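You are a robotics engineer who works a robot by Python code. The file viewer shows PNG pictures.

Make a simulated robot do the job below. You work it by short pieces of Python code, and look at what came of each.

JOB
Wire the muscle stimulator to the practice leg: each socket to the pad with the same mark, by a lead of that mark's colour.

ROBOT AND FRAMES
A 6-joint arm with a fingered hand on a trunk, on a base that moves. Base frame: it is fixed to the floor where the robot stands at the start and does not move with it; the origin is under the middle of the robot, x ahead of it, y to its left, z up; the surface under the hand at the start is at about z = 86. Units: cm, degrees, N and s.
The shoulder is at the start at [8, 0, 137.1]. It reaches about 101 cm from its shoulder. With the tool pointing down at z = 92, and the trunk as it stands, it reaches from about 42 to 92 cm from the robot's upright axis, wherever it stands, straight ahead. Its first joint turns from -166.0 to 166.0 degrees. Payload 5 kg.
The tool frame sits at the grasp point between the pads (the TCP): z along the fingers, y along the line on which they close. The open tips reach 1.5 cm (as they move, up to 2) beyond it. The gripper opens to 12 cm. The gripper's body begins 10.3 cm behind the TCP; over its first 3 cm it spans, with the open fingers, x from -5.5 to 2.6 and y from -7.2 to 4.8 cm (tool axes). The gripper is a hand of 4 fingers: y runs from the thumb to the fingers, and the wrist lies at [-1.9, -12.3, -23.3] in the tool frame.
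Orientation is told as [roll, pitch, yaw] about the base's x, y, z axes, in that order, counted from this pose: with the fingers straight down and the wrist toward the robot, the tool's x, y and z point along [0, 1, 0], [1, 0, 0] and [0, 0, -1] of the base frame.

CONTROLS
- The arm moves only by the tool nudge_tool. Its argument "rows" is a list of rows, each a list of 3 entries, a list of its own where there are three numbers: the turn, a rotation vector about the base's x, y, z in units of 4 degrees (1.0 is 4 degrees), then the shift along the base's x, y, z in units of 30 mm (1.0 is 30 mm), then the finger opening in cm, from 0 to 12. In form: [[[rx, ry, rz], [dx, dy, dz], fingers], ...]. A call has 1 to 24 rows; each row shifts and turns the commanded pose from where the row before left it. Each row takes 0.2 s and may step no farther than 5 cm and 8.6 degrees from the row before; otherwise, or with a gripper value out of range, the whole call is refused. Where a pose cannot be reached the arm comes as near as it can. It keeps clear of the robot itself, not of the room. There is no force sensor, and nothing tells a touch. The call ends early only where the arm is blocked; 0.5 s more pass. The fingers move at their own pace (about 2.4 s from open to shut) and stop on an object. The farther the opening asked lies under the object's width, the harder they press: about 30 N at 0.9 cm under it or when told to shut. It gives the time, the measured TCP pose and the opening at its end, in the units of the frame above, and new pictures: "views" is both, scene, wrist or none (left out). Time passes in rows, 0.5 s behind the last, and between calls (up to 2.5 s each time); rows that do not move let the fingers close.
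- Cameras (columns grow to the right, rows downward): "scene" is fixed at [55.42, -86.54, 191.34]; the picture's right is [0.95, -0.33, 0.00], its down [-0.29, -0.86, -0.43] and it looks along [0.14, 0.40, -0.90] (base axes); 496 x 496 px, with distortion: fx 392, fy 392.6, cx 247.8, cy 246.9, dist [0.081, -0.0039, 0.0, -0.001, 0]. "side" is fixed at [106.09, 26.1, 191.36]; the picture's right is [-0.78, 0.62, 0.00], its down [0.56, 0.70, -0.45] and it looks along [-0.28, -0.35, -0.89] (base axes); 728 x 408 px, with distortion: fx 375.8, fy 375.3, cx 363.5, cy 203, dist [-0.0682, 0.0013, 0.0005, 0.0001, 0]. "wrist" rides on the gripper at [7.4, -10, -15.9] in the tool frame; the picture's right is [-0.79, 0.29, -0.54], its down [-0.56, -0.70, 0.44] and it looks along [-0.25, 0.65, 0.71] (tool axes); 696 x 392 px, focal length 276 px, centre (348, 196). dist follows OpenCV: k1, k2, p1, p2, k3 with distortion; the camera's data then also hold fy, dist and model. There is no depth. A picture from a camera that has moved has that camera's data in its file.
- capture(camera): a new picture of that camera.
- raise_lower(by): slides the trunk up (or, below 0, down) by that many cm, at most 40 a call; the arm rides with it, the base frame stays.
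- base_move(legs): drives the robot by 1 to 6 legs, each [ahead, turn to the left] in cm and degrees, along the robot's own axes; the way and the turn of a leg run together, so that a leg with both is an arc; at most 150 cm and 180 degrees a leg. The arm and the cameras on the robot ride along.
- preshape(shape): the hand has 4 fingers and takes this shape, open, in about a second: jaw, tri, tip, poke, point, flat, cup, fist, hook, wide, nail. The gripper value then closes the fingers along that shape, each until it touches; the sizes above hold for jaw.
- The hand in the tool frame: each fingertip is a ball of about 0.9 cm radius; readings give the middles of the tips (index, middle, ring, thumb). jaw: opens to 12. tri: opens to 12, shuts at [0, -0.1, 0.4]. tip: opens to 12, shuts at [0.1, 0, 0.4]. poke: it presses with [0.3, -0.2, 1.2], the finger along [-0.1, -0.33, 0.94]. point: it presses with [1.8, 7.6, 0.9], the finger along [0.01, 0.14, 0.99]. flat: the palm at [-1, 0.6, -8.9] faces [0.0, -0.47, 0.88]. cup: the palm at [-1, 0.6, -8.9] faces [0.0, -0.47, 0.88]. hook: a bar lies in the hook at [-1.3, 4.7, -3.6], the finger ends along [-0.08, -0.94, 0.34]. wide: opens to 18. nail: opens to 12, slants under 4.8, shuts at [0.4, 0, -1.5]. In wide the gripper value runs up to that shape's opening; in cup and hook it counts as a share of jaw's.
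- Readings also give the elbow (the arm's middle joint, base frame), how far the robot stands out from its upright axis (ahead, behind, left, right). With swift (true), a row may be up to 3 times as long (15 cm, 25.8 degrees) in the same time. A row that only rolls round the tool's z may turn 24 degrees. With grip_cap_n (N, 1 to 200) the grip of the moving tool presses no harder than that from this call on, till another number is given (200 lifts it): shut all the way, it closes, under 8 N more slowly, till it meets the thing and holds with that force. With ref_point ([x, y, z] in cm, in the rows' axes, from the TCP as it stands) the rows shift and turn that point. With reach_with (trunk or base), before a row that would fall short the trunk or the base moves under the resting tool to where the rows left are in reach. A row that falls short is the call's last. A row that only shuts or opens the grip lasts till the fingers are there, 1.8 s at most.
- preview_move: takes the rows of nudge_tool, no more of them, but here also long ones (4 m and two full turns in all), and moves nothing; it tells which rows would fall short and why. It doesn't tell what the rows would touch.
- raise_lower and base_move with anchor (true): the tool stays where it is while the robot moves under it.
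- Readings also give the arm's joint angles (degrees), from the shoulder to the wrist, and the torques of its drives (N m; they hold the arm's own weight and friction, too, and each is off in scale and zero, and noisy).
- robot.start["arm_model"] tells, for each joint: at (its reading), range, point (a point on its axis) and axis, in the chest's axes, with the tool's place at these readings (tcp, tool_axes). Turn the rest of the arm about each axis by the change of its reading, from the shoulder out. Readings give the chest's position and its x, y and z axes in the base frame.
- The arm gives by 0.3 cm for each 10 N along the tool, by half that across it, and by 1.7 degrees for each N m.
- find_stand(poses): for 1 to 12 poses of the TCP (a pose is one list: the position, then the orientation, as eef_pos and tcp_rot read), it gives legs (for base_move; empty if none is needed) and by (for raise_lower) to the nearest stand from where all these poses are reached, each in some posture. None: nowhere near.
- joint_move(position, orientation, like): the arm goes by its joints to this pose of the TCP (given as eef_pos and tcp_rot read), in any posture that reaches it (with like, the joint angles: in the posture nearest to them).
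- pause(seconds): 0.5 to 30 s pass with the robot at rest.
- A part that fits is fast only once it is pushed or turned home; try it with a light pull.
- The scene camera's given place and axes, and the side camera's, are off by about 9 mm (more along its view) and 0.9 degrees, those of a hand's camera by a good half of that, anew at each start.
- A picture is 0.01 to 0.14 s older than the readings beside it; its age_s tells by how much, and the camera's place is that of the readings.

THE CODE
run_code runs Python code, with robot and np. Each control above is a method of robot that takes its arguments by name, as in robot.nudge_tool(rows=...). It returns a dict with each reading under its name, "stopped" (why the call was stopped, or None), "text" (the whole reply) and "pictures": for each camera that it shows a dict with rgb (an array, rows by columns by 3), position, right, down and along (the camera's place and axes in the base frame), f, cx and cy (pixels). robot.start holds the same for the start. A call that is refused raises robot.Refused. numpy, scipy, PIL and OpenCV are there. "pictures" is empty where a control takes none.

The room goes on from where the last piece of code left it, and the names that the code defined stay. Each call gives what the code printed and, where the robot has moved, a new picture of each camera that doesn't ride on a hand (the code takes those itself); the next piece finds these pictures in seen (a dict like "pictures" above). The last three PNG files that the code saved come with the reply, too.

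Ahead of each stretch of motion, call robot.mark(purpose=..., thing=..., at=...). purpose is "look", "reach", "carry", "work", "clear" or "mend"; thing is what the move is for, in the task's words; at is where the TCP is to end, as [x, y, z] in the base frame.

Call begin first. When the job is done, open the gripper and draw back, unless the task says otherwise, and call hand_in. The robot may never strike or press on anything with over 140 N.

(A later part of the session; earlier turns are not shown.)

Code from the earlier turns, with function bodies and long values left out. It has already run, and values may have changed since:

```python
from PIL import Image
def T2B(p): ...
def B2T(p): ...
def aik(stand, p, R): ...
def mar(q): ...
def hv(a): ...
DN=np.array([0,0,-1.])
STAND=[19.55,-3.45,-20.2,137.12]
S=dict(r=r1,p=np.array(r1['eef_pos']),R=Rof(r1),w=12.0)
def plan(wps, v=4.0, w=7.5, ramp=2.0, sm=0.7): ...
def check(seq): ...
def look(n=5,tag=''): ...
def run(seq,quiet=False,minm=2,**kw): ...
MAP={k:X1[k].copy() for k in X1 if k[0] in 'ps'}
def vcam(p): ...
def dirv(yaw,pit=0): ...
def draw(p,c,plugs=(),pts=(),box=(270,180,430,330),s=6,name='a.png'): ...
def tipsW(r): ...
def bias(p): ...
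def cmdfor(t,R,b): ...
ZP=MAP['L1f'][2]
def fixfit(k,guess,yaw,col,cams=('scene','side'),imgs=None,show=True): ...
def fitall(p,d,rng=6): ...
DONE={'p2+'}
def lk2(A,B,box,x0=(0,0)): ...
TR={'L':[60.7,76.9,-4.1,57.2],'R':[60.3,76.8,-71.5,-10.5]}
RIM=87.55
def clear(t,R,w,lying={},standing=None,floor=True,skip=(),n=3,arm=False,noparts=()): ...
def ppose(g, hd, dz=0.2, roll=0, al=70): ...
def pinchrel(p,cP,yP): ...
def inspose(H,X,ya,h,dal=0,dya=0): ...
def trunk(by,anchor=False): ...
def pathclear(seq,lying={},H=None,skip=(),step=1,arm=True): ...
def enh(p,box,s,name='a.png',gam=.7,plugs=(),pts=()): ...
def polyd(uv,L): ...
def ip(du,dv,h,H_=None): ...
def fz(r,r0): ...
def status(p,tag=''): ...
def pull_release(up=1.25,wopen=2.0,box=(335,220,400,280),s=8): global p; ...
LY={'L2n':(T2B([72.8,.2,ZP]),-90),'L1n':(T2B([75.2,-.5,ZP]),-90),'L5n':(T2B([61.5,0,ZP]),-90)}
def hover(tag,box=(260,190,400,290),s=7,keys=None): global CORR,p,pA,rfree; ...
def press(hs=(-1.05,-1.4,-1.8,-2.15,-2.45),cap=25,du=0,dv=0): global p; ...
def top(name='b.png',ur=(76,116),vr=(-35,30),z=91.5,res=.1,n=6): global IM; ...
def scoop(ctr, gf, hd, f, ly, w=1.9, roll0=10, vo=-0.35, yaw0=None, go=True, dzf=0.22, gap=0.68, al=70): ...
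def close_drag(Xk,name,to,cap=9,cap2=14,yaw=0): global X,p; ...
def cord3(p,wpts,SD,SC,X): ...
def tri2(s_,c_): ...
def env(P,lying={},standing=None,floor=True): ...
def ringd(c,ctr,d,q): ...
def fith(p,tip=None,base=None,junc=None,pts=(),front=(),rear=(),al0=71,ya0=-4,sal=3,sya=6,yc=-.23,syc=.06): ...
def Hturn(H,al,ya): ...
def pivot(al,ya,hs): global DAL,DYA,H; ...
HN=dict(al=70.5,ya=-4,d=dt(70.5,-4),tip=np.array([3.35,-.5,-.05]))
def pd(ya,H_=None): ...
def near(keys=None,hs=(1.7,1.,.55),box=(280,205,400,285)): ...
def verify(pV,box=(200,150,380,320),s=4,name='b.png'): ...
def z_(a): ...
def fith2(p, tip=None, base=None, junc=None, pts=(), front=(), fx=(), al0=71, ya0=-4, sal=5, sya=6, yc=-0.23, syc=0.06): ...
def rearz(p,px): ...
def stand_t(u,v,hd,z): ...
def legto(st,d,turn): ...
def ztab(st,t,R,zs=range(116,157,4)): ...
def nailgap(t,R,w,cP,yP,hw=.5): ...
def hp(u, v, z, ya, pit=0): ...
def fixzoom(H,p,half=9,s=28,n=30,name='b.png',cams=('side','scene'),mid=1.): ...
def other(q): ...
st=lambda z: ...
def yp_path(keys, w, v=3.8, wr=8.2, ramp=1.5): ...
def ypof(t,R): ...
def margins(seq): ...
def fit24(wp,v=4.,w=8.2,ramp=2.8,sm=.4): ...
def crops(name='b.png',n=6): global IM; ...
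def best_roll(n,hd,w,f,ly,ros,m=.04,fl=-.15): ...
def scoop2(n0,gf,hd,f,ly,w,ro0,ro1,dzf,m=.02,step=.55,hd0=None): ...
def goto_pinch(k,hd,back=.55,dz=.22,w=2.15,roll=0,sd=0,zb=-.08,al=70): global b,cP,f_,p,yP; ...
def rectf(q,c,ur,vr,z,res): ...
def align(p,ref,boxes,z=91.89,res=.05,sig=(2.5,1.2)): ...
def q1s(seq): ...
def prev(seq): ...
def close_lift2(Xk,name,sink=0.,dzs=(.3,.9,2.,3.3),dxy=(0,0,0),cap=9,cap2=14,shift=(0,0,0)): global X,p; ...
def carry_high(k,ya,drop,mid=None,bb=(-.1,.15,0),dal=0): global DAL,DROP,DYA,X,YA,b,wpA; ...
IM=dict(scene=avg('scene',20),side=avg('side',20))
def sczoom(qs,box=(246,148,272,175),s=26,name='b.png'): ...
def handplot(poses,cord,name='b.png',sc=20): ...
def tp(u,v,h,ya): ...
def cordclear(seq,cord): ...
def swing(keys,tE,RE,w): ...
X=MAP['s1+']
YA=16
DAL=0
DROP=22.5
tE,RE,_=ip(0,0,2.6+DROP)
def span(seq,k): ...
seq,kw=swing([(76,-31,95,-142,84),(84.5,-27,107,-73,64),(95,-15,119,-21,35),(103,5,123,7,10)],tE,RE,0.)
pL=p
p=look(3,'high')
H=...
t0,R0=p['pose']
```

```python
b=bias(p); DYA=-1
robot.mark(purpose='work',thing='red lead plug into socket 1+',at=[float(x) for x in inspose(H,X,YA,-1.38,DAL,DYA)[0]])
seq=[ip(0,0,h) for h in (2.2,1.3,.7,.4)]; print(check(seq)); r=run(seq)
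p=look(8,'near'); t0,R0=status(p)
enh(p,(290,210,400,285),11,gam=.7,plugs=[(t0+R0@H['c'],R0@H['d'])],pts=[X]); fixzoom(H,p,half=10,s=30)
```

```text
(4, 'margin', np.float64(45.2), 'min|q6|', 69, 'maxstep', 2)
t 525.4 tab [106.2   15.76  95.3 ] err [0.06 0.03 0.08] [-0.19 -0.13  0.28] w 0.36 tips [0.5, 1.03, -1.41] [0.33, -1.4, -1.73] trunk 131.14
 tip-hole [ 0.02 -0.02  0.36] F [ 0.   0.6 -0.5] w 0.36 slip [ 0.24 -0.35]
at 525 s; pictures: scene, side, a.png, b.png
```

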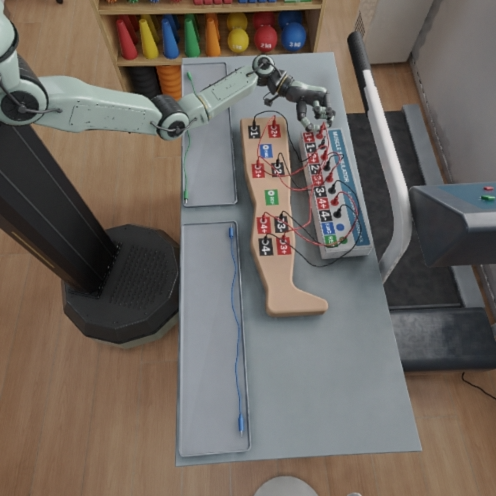

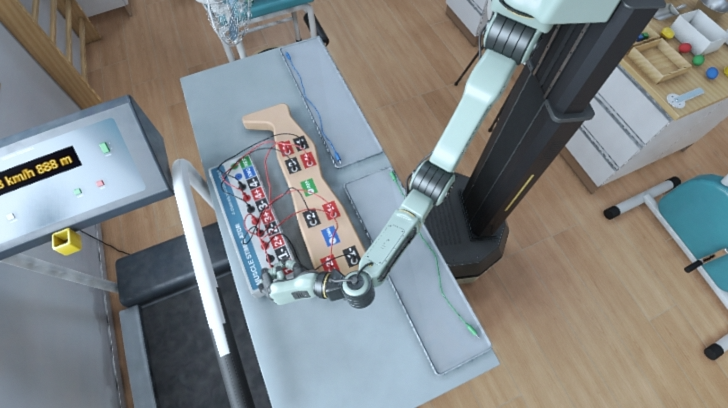

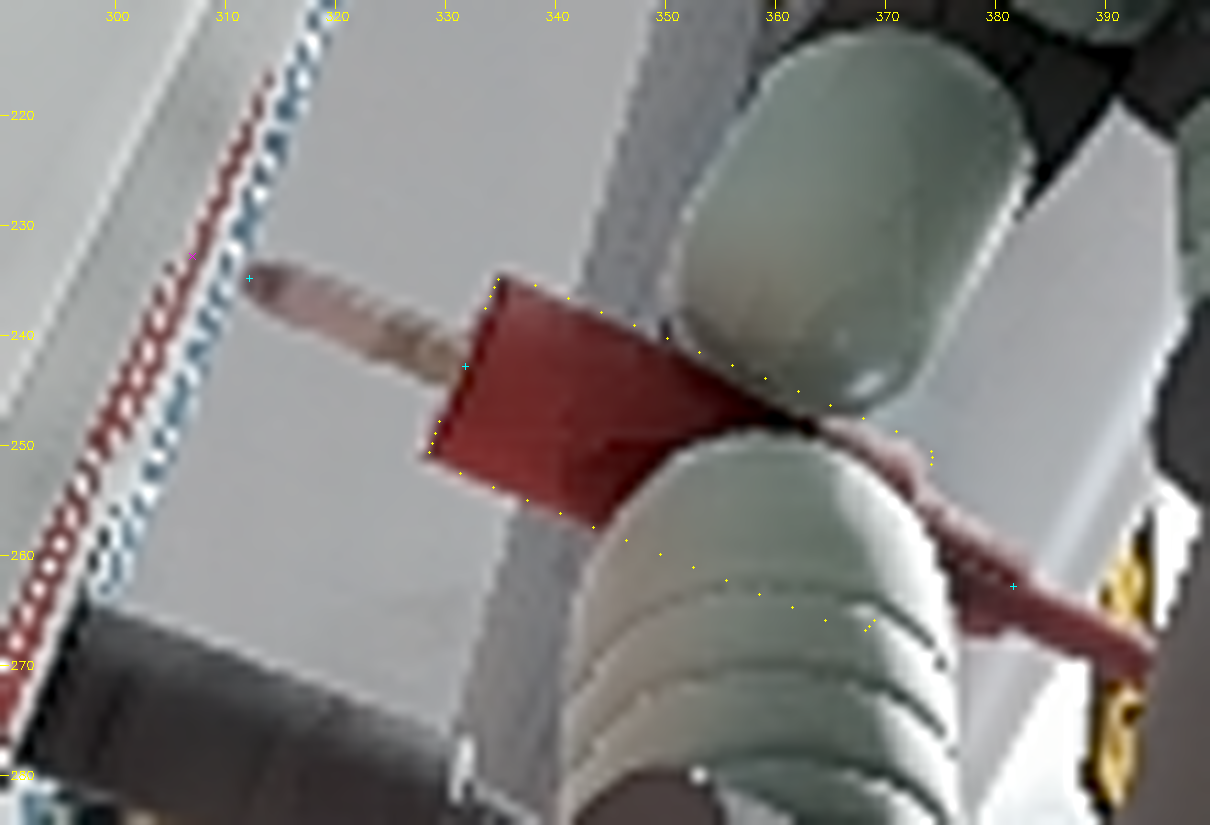

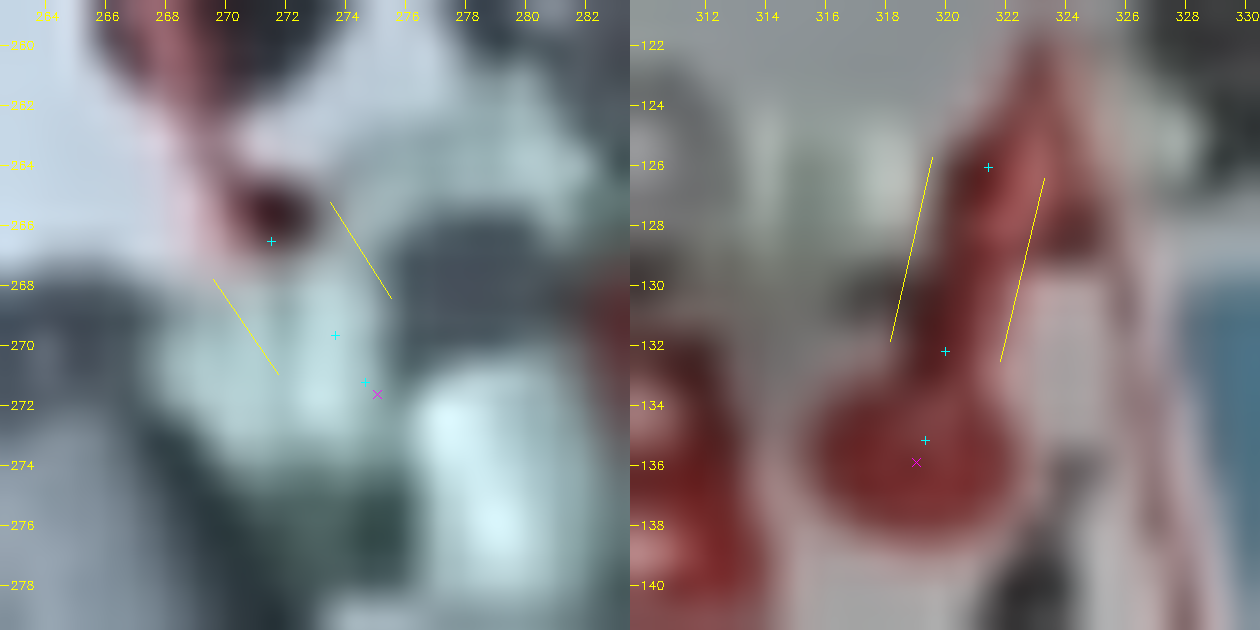

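```python
pA=p; rfree=p['r']
r=run([ip(-.05,.05,h) for h in (.15,-.1,-.35,-.55)])
p=look(4,'entered'); t0,R0=status(p); print('rear',lk2(pA['f32'],p['f32'],(377,255,390,268)))
enh(p,(300,215,400,285),11,gam=.65,plugs=[(t0+R0@H['c'],R0@H['d'])],pts=[X])
```

```text
t 526.7 tab [106.13  15.67  94.54] err [ 0.04 -0.11  0.27] [-0.07 -0.2   0.29] w 0.28 tips [0.5, 1.03, -1.41] [0.29, -1.27, -1.69] trunk 131.14
 tip-hole [-0.06 -0.04 -0.49] F [ 0.6 -0.4  3.2] w 0.28 slip [ 1.03 -0.03]
rear [ 1.26 -0.17]
at 527 s; pictures: scene, side, a.png
```

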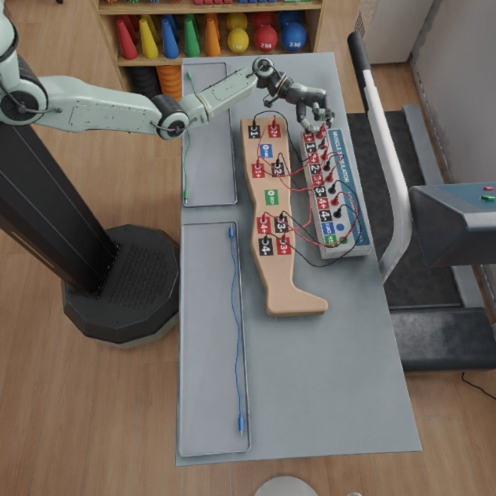

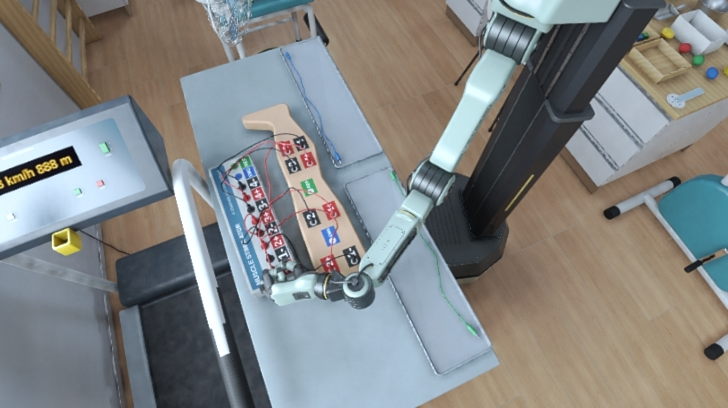

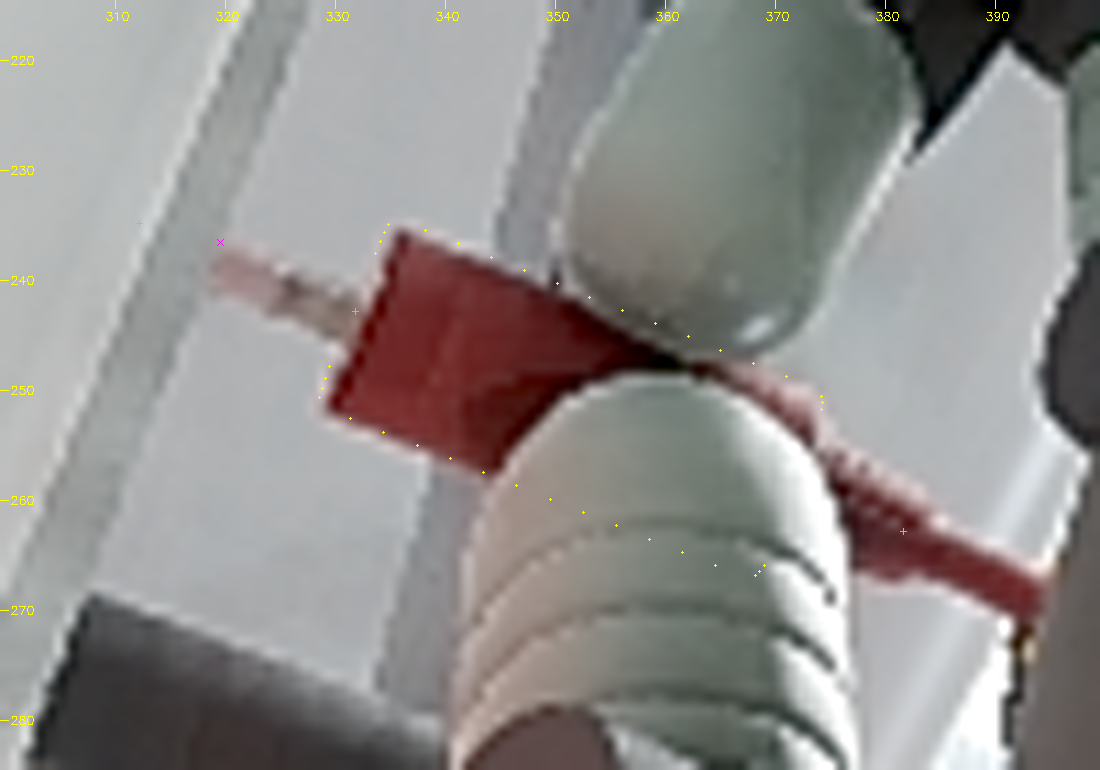

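```python
press(hs=(-.85,-1.25,-1.7,-2.1,-2.4),cap=25,du=-.07,dv=.03)
```

```text
t 528.0 tab [106.09  15.85  93.61] err [0.02 0.09 1.19] [ 0.04 -0.59  0.29] w 0.15 tips [0.5, 1.03, -1.41] [0.1, -1.23, -1.74] trunk 131.22
 tip-hole [-0.04  0.12 -1.47] F [-0.9 -0.9 14.4] w 0.15 slip [6.14 1.9 ]
at 528 s; pictures: scene, side, a.png
```

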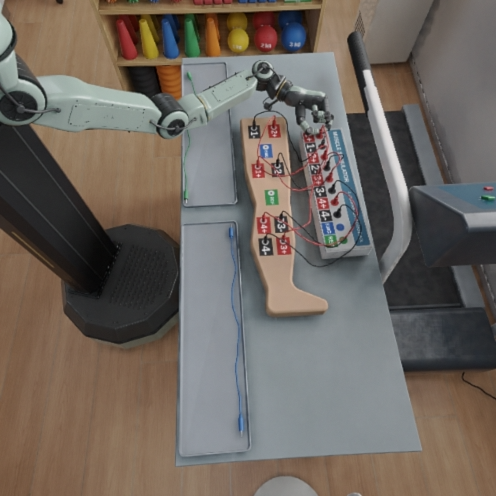

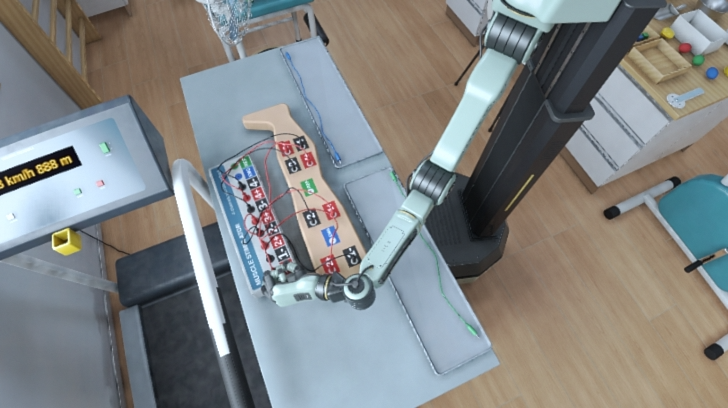

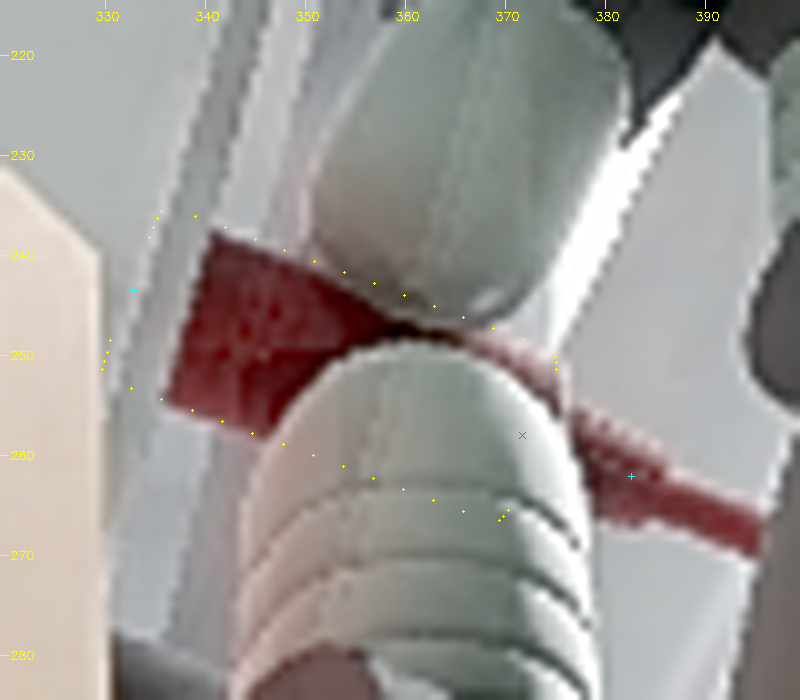

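```python
p=look(10,'pressed2'); t0,R0=status(p)
enh(p,(315,225,405,325),10,gam=.6,plugs=[(X+[0,0,1.37],DN),(MAP['s1-']+[0,0,1.37],DN)],pts=[X+[0,0,2.74],MAP['s1-']+[0,0,2.74]])
```

```text
tip-hole [-0.04  0.12 -1.47] F [-0.9 -0.9 14.4] w 0.15 slip [6.15 1.86]
at 528 s; pictures: a.png
```

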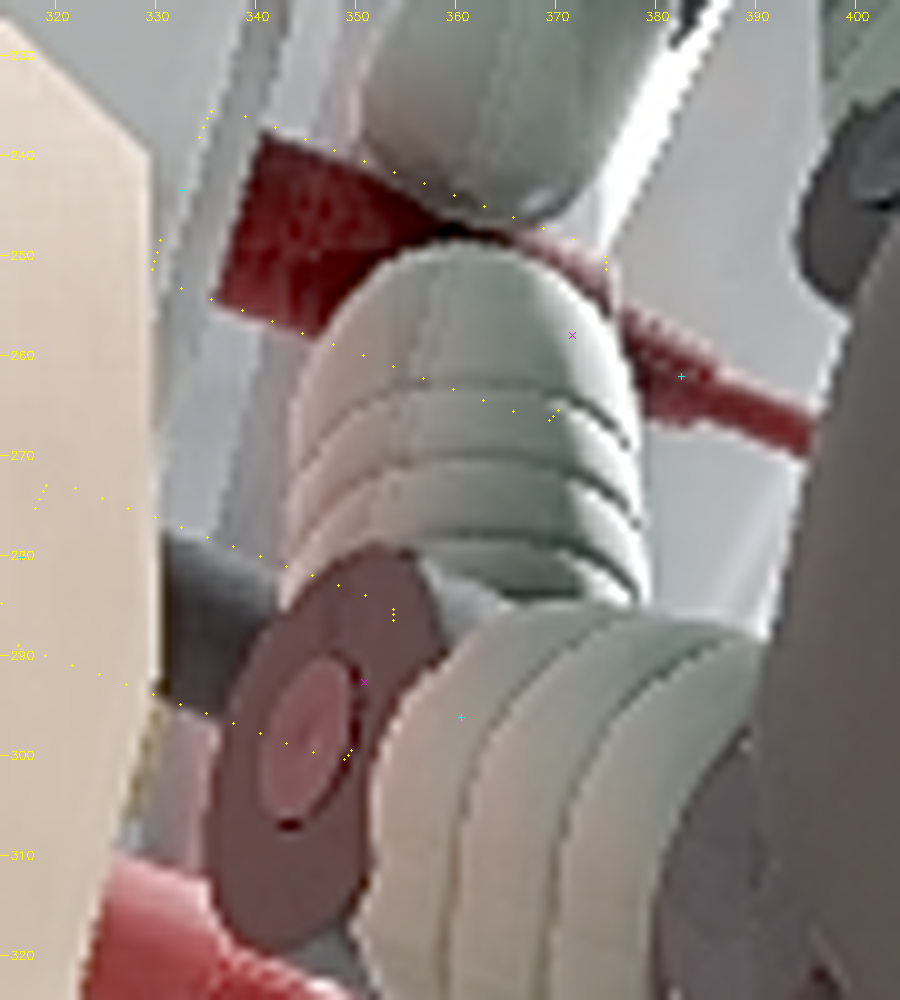

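```python
pP0=p
r=run([ip(-.07,-.03,h) for h in (-2.65,-2.85)],grip_cap_n=27)
p=look(8,'pressed3'); t0,R0=status(p); print('rear',lk2(pP0['f32'],p['f32'],(380,256,392,270)))
enh(p,(320,215,400,285),12,gam=.6,plugs=[(X+[0,0,1.37],DN)],pts=[X+[0,0,2.74]])
```

```text
t 528.7 tab [106.1   15.85  92.99] err [0.03 0.15 1.02] [ 0.13 -0.87  0.29] w 0.09 tips [0.47, 1.0, -1.28] [-0.03, -1.26, -1.7] trunk 131.21
 tip-hole [-0.03  0.09 -1.95] F [-0.7 -0.5 17.6] w 0.09 slip [18.38  0.97]
rear [4.2  1.02]
at 529 s; pictures: scene, side, a.png
```

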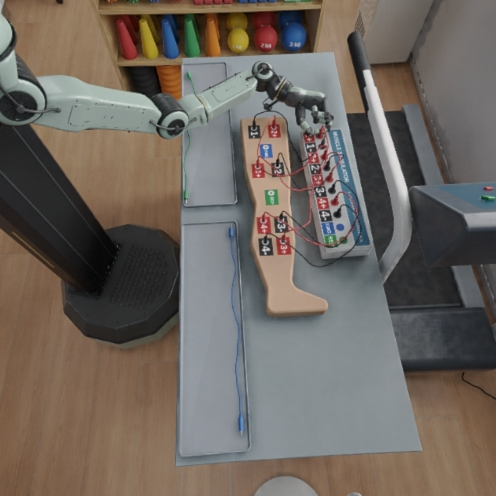

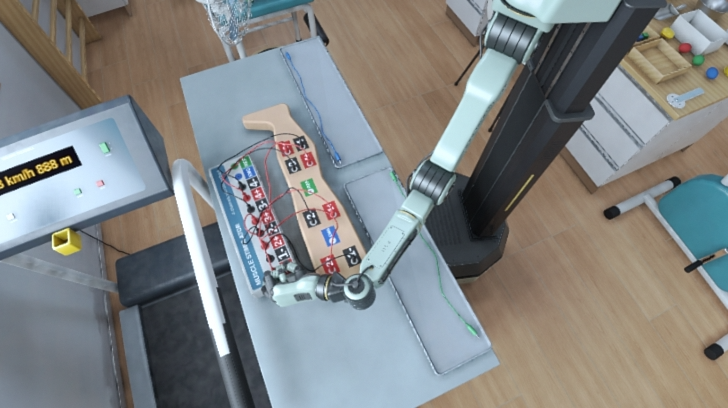

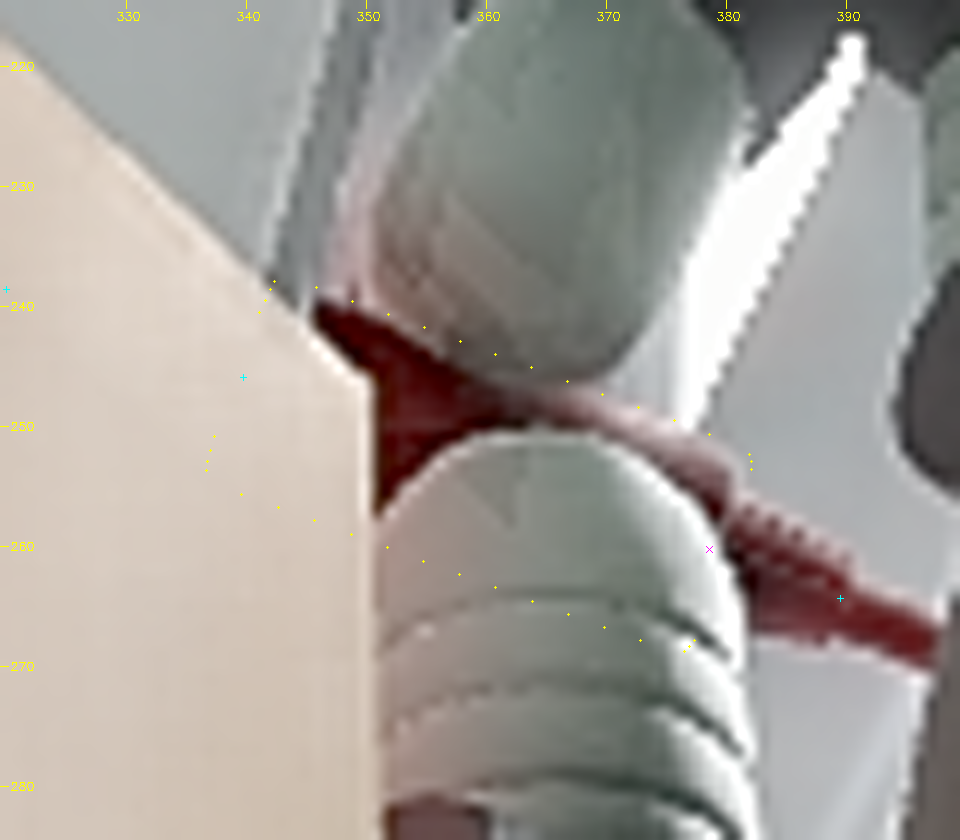

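```python
pull_release(up=1.4,wopen=2.0,box=(335,220,400,280),s=9)
```

```text
t 529.6 tab [105.96  15.84  93.14] err [-0.11  0.14 -0.23] [-0.03  0.02  0.29] w 0.07 tips [0.47, 1.0, -1.28] [0.01, -1.32, -1.75] trunk 131.09
pull F [ 0.8  1.8 -1.2] rise 0.15
t 530.5 tab [106.08  15.62  93.16] err [ 0.01 -0.08  0.09] [-0.22 -0.04  0.08] w 0.78 tips [0.4, 1.44, -1.29] [-0.01, -1.59, -1.67] trunk 131.11
at 531 s; pictures: scene, side, a.png
```

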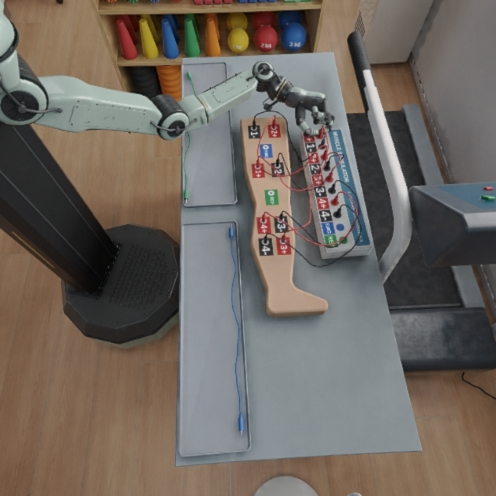

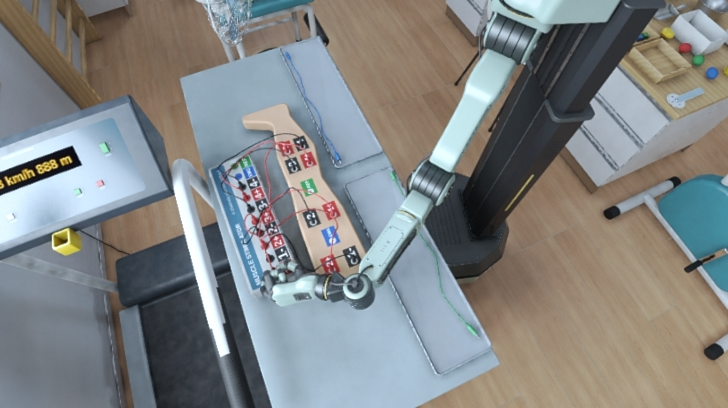

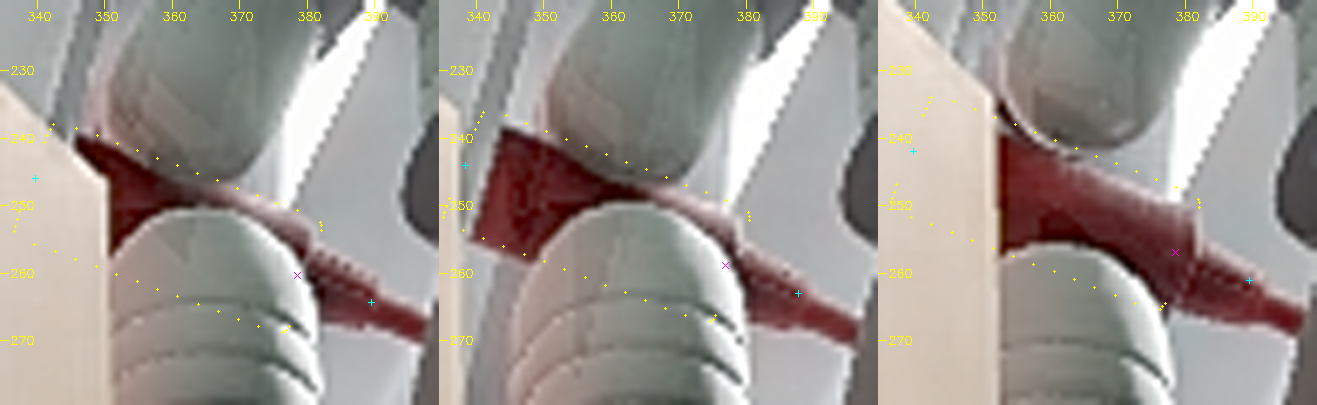

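```python
DONE.add('s1+')
top('b.png',ur=(66,116),vr=(-38,28),z=91.4,res=.09,n=12)
cN,yN=fixfit('R1n',T2B([75,-14.1,ZP]),89,'blue',imgs=IM); cFf,yFf=fixfit('R1f',T2B([75.1,-66.2,ZP]),-92,'blue',imgs=IM)
st0=STAND[3]
for tr in (140,144,148,152,156):
    STAND[3]=tr; o=[]
    for nm_,(t,R) in (('scoop',ppose(T2B([74.6,-14.7,ZP]),90,1.,18)),('pinch',ppose(T2B([69.5,-14.7,ZP]),90,.25,0)),('turn',hp(69,22,93,20,80)),('emg80',inspose(HN,MAP['pEMG'],80,-1.5)),('emg60',inspose(HN,MAP['pEMG'],60,-1.5)),('emg95',inspose(HN,MAP['pEMG'],95,-1.5))):
        q=aik(STAND,t,R); o.append((nm_,None if q is None else (int(q[1]),int(q[4]),int(mar(q)))))
    print(tr,o)
STAND[3]=146
for ya in (45,55,65,72,78,84,90,96,105):
    t,R=inspose(HN,MAP['pEMG'],ya,-1.9); print(ya,clear(t,R,2.,LY,arm=True,n=5,floor=True))
STAND[3]=st0
```

```text
R1n scene [ 75.24 -13.89] 87.2 0.46
R1n side [ 75.21 -14.18] 87.2 0.59
R1f scene [ 75.11 -66.01] -90.0 0.6
R1f side [ 75.14 -66.2 ] -88.8 0.44
140 [('scoop', (-6, -74, 37)), ('pinch', (-4, -90, 24)), ('turn', (-6, -83, 18)), ('emg80', (-5, -29, 40)), ('emg60', (-4, -28, 42)), ('emg95', (-2, -48, 34))]
144 [('scoop', (-6, -70, 43)), ('pinch', (-5, -85, 29)), ('turn', (-8, -75, 23)), ('emg80', (-5, -24, 47)), ('emg60', (-4, -22, 48)), ('emg95', (-2, -45, 25))]
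148 [('scoop', (-6, -66, 48)), ('pinch', (-6, -80, 34)), ('turn', (-10, -68, 28)), ('emg80', (-4, -20, 34)), ('emg60', (-3, -18, 56)), ('emg95', (-1, -43, 16))]
152 [('scoop', (-5, -62, 52)), ('pinch', (-5, -74, 40)), ('turn', (-11, -62, 35)), ('emg80', (-3, -17, 15)), ('emg60', (-2, -15, 63)), ('emg95', (0, -41, 6))]
156 [('scoop', (-3, -58, 56)), ('pinch', (-4, -69, 45)), ('turn', (-11, -55, 41)), ('emg80', (-1, -17, -7)), ('emg60', (0, -15, 60)), ('emg95', (1, -41, -4))]
45 [(-1.73, 'p1-', 'palm'), (0.52, 'leg', 'th1'), (0.89, 'p2+', 'idx2'), (1.69, 'table', 'cam'), (3.57, 'p1+', 'th1')]
55 [(-0.49, 'p1-', 'palm'), (0.52, 'leg', 'th1'), (1.34, 'p2+', 'idx2'), (1.69, 'table', 'cam'), (2.93, 'p1+', 'th1')]
65 [(0.11, 'p1-', 'idx3'), (0.52, 'leg', 'th1'), (1.69, 'table', 'cam'), (2.18, 'p2+', 'idx2'), (2.42, 'p1+', 'th1')]
72 [(0.46, 'p1-', 'idx3'), (0.52, 'leg', 'th1'), (1.69, 'table', 'cam'), (2.08, 'p1+', 'th2'), (2.88, 'p2+', 'idx2')]
78 [(0.52, 'leg', 'th1'), (0.68, 'p1-', 'idx3'), (1.69, 'table', 'cam'), (1.7, 'p1+', 'th2'), (3.44, 'p2+', 'idx2')]
84 [(0.52, 'leg', 'th1'), (0.82, 'p1-', 'idx3'), (1.24, 'p1+', 'th2'), (1.69, 'table', 'cam'), (3.93, 'p2+', 'idx2')]
90 [(0.52, 'leg', 'th1'), (0.72, 'p1+', 'th2'), (0.88, 'p1-', 'idx2'), (1.69, 'table', 'cam'), (3.56, 'p2-', 'th1')]
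96 [(0.29, 'p1+', 'th2'), (0.52, 'leg', 'th1'), (1.09, 'p1-', 'idx2'), (1.69, 'table', 'cam'), (3.16, 'p2-', 'th1')]
105 [(-0.5, 'p1+', 'thenar'), (0.52, 'leg', 'th1'), (1.69, 'table', 'cam'), (1.73, 'p1-', 'idx2'), (1.74, 'rimL', 'cam')]
at 531 s; pictures: b.png
```

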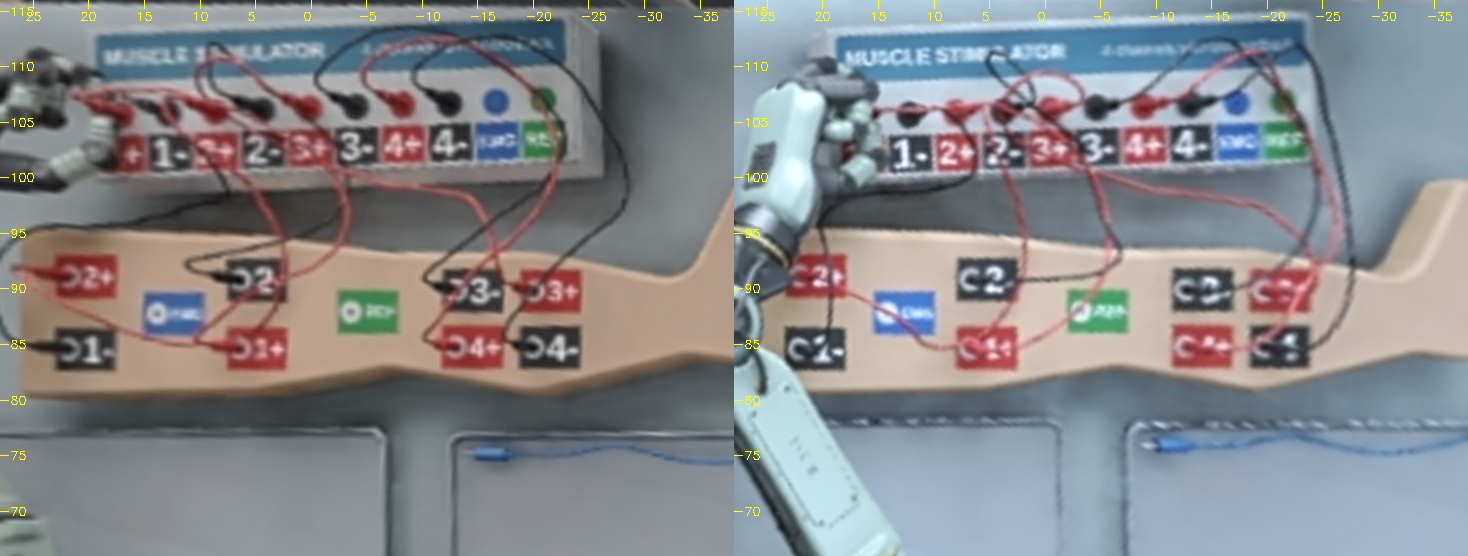

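```python
p0=S['p'].copy(); R=S['R']; f0=hv(YA-90)
wp=[(p0+[0,0,.15],R,2.2,.06),(p0+[0,0,1.2]-.8*f0,R,2.2,.35),(p0+[0,0,4.5]-2.6*f0,R,2.2,.7)]
seq=plan(wp,v=2.2,ramp=1,sm=.3); seq=[(a,R_,2.2) for a,R_,_ in seq]; print(len(seq),check(seq),[clear(*s_,LY,n=1,arm=True)[0] for s_ in seq])
robot.mark(purpose='clear',thing='red lead plug in socket 1+',at=[float(x) for x in wp[-1][0]+[0,0,11]])
r=run(seq); pV1=look(4,'after s1+'); verify(pV1,box=(230,180,380,330),s=6,name='a.png'); trunk(11.)
LY['R1n']=(cN+T2B([.15,0,0]),88.); LY['R1f']=(cFf+T2B([.15,0,0]),-90.)
tG,Rg=ppose(T2B([74.6,-14.6,ZP]),88,1.,16); tH=tG+[0,0,3.2]
seq,kw=swing([(97,12,111,12,18),(85,-3,108,6,55),(76,-13,99,0,85)],tH,Rg,2.15); print(check(seq),q1s(seq),pathclear(seq,LY),kw)
```

```text
7 (7, 'margin', np.float64(43.2), 'min|q6|', 68, 'maxstep', 2) [(0.3, 's1+', 'th1'), (0.32, 's1+', 'th1'), (0.49, 's1+', 'th1'), (0.84, 's1+', 'th1'), (1.75, 's1+', 'th1'), (2.7, 's1+', 'th1'), (3.11, 's1+', 'th1')]
t 532.4 tab [105.28  18.22  97.58] err [-0.07  0.02  0.01] [-0.22 -0.04  0.38] w 2.25 tips [0.46, 2.03, -1.4] [0.33, -2.06, -1.69] trunk 131.11
t 534.3 trunk 142.03 tab [105.47  18.17 108.56] err [ 0.12 -0.04 -0.01] w 2.25 None
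rows 17 max deg, cm [8.2 4. ]
(17, 'margin', np.float64(12.3), 'min|q6|', 73, 'maxstep', 12) [45, 42, 38, 34, 30, 27, 24, 21, 18, 15, 11, 5, 0, -4, -6, -6, -6] ((2.95, 'R1n', 'th1'), 16) {}
at 534 s; pictures: scene, side, a.png
```

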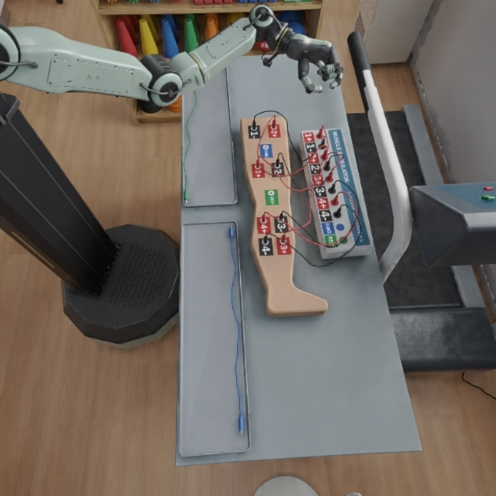

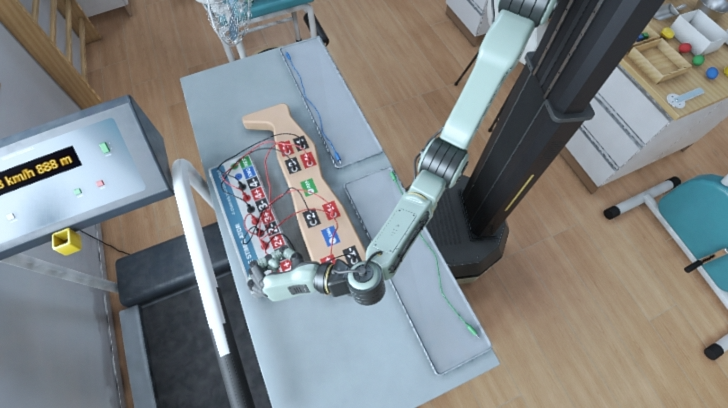

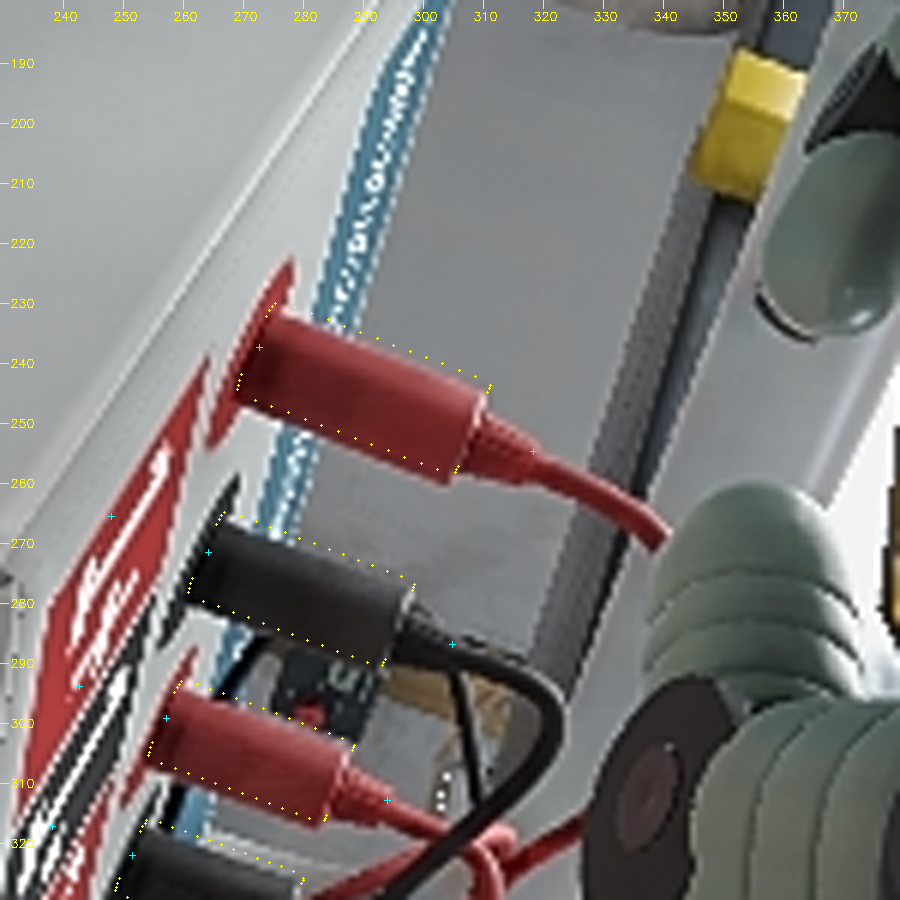

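```python
arcs=np.array([T2B(x) for x in [(84.7,6.6,98),(86,1,99),(92,-2,98),(84.7,-12.9,97.5),(86,-16,99),(84.8,-19.8,97.5),(85,-24,99)]])
print(cordclear(seq,arcs))
robot.mark(purpose='reach',thing='blue lead, near plug',at=[float(x) for x in tG])
r=run(seq,minm=5,**kw)
p=look(4,'over R1n'); f_=fitall(p,{'R1n':LY['R1n']})
draw(p,vcam(p),[(c_,dirv(y)) for c_,y in f_.values()],[T2B([u,v,RIM]) for u in(76.6,77.0) for v in(-12,-14,-16,-18)],(260,170,420,310),7)
```

```text
(4.4, 'idx2', 13)
t 538.2 tab [ 74.99 -14.54  90.1 ] err [-0.15 -0.11  0.14] [-0.01 -0.2  -0.2 ] w 2.22 tips [0.46, 2.03, -1.4] [0.33, -2.06, -1.69] trunk 141.95
R1n [ 74.99 -14.1 ] 88.3 15 0.09
at 538 s; pictures: scene, side, a.png
```

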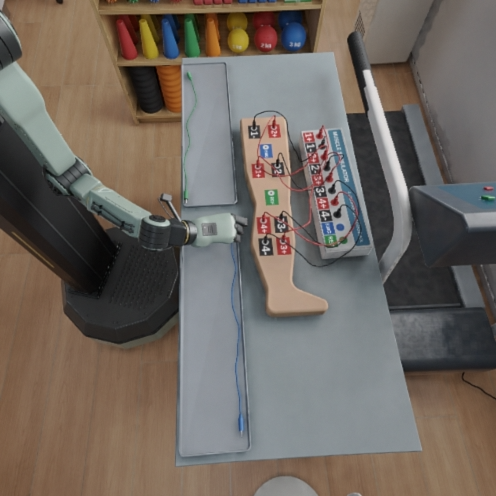

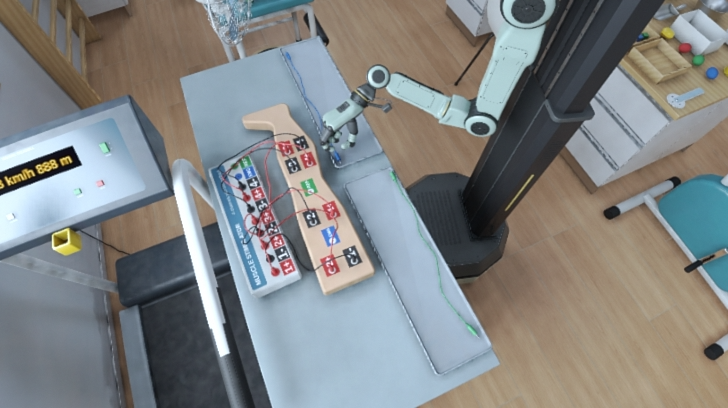

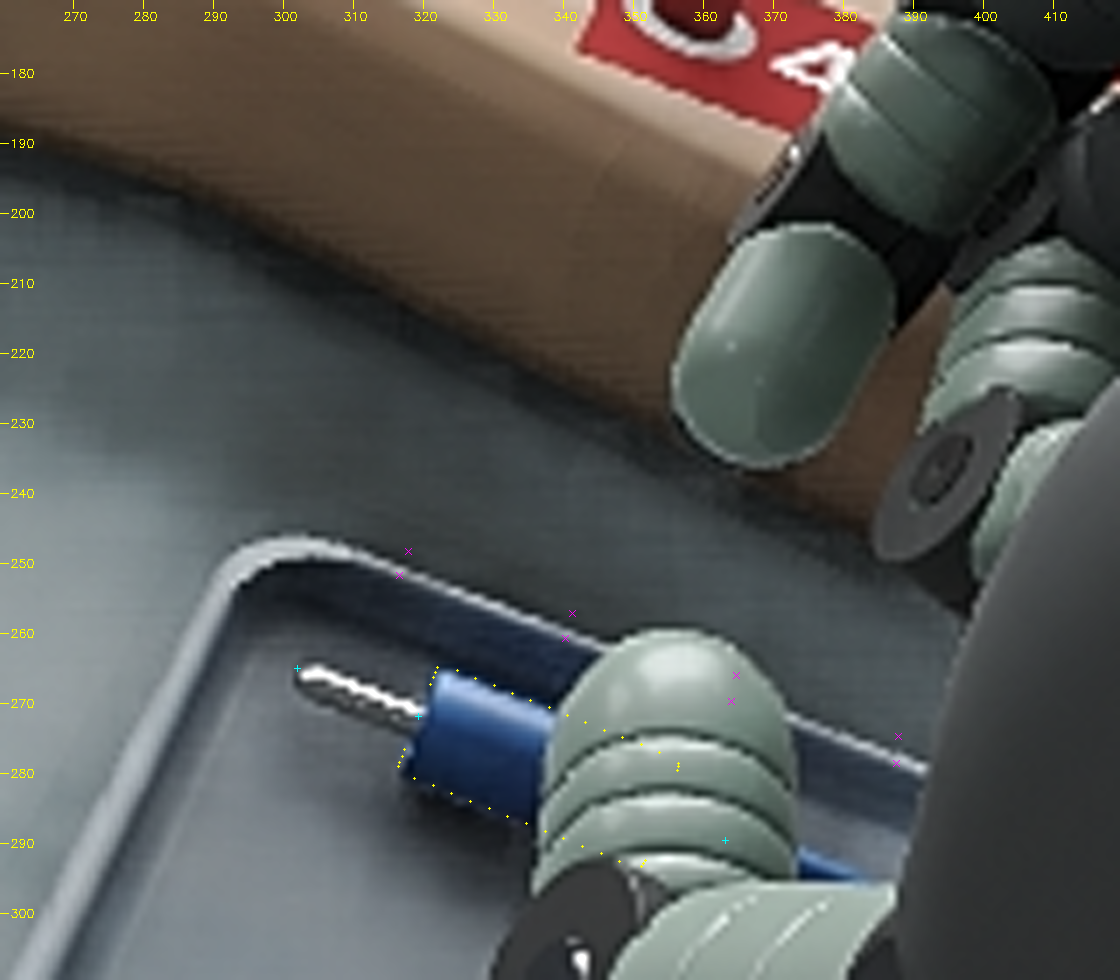

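```python
print(TR); TR['R']=(TR['R'][0]-.15,76.62,TR['R'][2],TR['R'][3])
cP,yP=f_['R1n']; LY['R1n']=(cP,yP); b=bias(p); print(B2T(b[0])); 
g0=cP-.55*dirv(yP); ly={k:v for k,v in LY.items() if k!='R1n'}
for u in (73.5,73,72.5,72,71.5,71):
    t,R=ppose(T2B([u,B2T(g0)[1],ZP]),88,.27,0); print(u,clear(t,R,2.15,ly,n=2,floor=False))
for ro in (8,12,16,20,24):
    n0=g0+dirv(yP-90)*.85; print(ro); W=scoop2(n0,T2B([72.3,B2T(g0)[1],ZP]),88,'i',ly,2.15,ro,0,.27,m=.03); print('   ',clear(*W[0],2.15,LY,n=4),nailgap(*W[0],2.15,cP,yP))
```

```text
{'L': [60.7, 76.85, -3.6, 58.0], 'R': (60.3, 76.8, -71.5, -10.2)}
[-0.14 -0.04  0.11]
73.5 [(-0.74, 'rimR', 'idx1'), (1.45, 'leg', 'idx2')]
73 [(-0.59, 'rimR', 'idx1'), (1.95, 'leg', 'idx2')]
72.5 [(-0.44, 'rimR', 'idx1'), (2.45, 'leg', 'idx2')]
72 [(-0.24, 'rimR', 'idx1'), (2.95, 'leg', 'idx2')]
71.5 [(0.11, 'rimR', 'idx2'), (3.45, 'leg', 'idx2')]
71 [(0.46, 'rimR', 'idx2'), (3.95, 'leg', 'idx2')]
8
sweep 2.2 [(8, 1.05, [0.93, 0.72]), (6, 1.04, [0.88, 0.75]), (5, 0.91, [0.72, 0.65]), (3, 0.83, [0.59, 0.59]), (2, 0.78, [0.5, 0.57])] [(-0.4, 'rimR', 'idx1'), (2.65, 'leg', 'idx2'), (6.03, 'p4+', 'idx2')]
    [(0.03, 'rimR', 'idx1'), (0.41, 'table', 'th1'), (0.43, 'R1n', 'idx1'), (0.85, 'leg', 'idx2')] [np.float64(0.24), np.float64(0.99)]
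12
sweep 2.2 [(12, 0.93, [0.91, 0.53]), (10, 0.9, [0.82, 0.54]), (7, 0.83, [0.69, 0.51]), (5, 0.75, [0.56, 0.49]), (2, 0.72, [0.47, 0.5])] [(-0.4, 'rimR', 'idx1'), (2.65, 'leg', 'idx2'), (6.03, 'p4+', 'idx2')]
    [(0.06, 'rimR', 'idx1'), (0.07, 'table', 'th1'), (0.4, 'R1n', 'idx1'), (1.14, 'leg', 'idx2')] [np.float64(0.22), np.float64(0.96)]
16
sweep 2.2 [(16, 0.77, [0.85, 0.31]), (13, 0.79, [0.79, 0.38]), (10, 0.7, [0.62, 0.34]), (6, 0.64, [0.48, 0.35]), (3, 0.67, [0.43, 0.43])] [(-0.4, 'rimR', 'idx1'), (2.65, 'leg', 'idx2'), (6.03, 'p4+', 'idx2')]
    [(-0.4, 'table', 'th1'), (0.04, 'rimR', 'idx1'), (0.35, 'R1n', 'idx1'), (1.44, 'leg', 'idx2')] [np.float64(0.21), np.float64(0.92)]
20
sweep 2.2 [(20, 0.85, [1.04, 0.33]), (16, 0.73, [0.81, 0.27]), (12, 0.61, [0.59, 0.21]), (8, 0.57, [0.45, 0.24]), (4, 0.61, [0.39, 0.36])] [(-0.4, 'rimR', 'idx1'), (2.65, 'leg', 'idx2'), (6.03, 'p4+', 'idx2')]
    [(-0.63, 'table', 'th1'), (0.27, 'rimR', 'idx1'), (0.45, 'R1n', 'idx1'), (1.84, 'leg', 'idx2')] [np.float64(0.2), np.float64(0.86)]
24
sweep 2.2 [(24, 0.97, [1.27, 0.39]), (19, 0.83, [0.99, 0.31]), (14, 0.68, [0.72, 0.25]), (10, 0.54, [0.46, 0.18]), (5, 0.55, [0.36, 0.29])] [(-0.4, 'rimR', 'idx1'), (2.65, 'leg', 'idx2'), (6.03, 'p4+', 'idx2')]
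    [(-0.81, 'table', 'th1'), (0.53, 'rimR', 'idx1'), (0.6, 'R1n', 'idx1'), (2.29, 'leg', 'idx2')] [np.float64(0.19), np.float64(0.79)]
at 538 s; pictures: none, as the robot has not moved
```

```python
b=(b[0]*[.9,.9,0]+[0,0,.0],b[1])
n0=g0+dirv(yP-90)*.88; gf=T2B([70.9,B2T(g0)[1],ZP])
W=scoop2(n0,gf,88,'i',ly,2.15,11,0,.27,m=.03)
seq=plan([(*cmdfor(W[0][0]+[0,0,1.1],W[0][1],b),2.15),(*cmdfor(W[0][0]-[0,0,.05],W[0][1],b),2.15,.35)],v=2,ramp=1,sm=.3)+[(*cmdfor(*x,b),2.15) for x in W]
print(check(seq),q1s(seq)); r=run(seq); print(tipsW(r))
p=look(4,'at R1n'); f_=fitall(p,{'R1n':(gf+.55*dirv(88)+T2B([.5,0,0]),88)},rng=9); pinchrel(p,*f_['R1n'])
draw(p,vcam(p),[(c_,dirv(y)) for c_,y in f_.values()],[],(285,200,405,300),9)
```

```text
sweep 3.7 [(11, 0.94, [0.89, 0.56]), (9, 0.89, [0.81, 0.54]), (8, 0.73, [0.6, 0.4]), (6, 0.56, [0.4, 0.26]), (5, 0.43, [0.23, 0.17]), (3, 0.34, [0.11, 0.11]), (2, 0.3, [0.02, 0.09])] [(0.53, 'rimR', 'idx2'), (4.05, 'leg', 'idx2'), (7.33, 'p4+', 'idx2')]
(12, 'margin', np.float64(29.0), 'min|q6|', 76, 'maxstep', 2) [-6, -5, -5, -5, -5, -5, -5, -5, -5, -5, -5, -4]
t 541.0 tab [ 71.1  -14.55  85.97] err [-0.01 -0.13  0.03] [-0.29 -0.38 -0.31] w 2.31 tips [0.44, 1.98, -1.49] [0.33, -2.06, -1.69] trunk 141.95
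[[ 73.07 -14.71  87.53]
 [ 69.03 -14.74  87.67]]
R1n [ 71.49 -14.21] 96.8 30 0.1
pinch: along -0.42  side(+=index) -0.58  dz 0.34  hand hd 87.9 plug 96.8
at 541 s; pictures: scene, side, a.png
```

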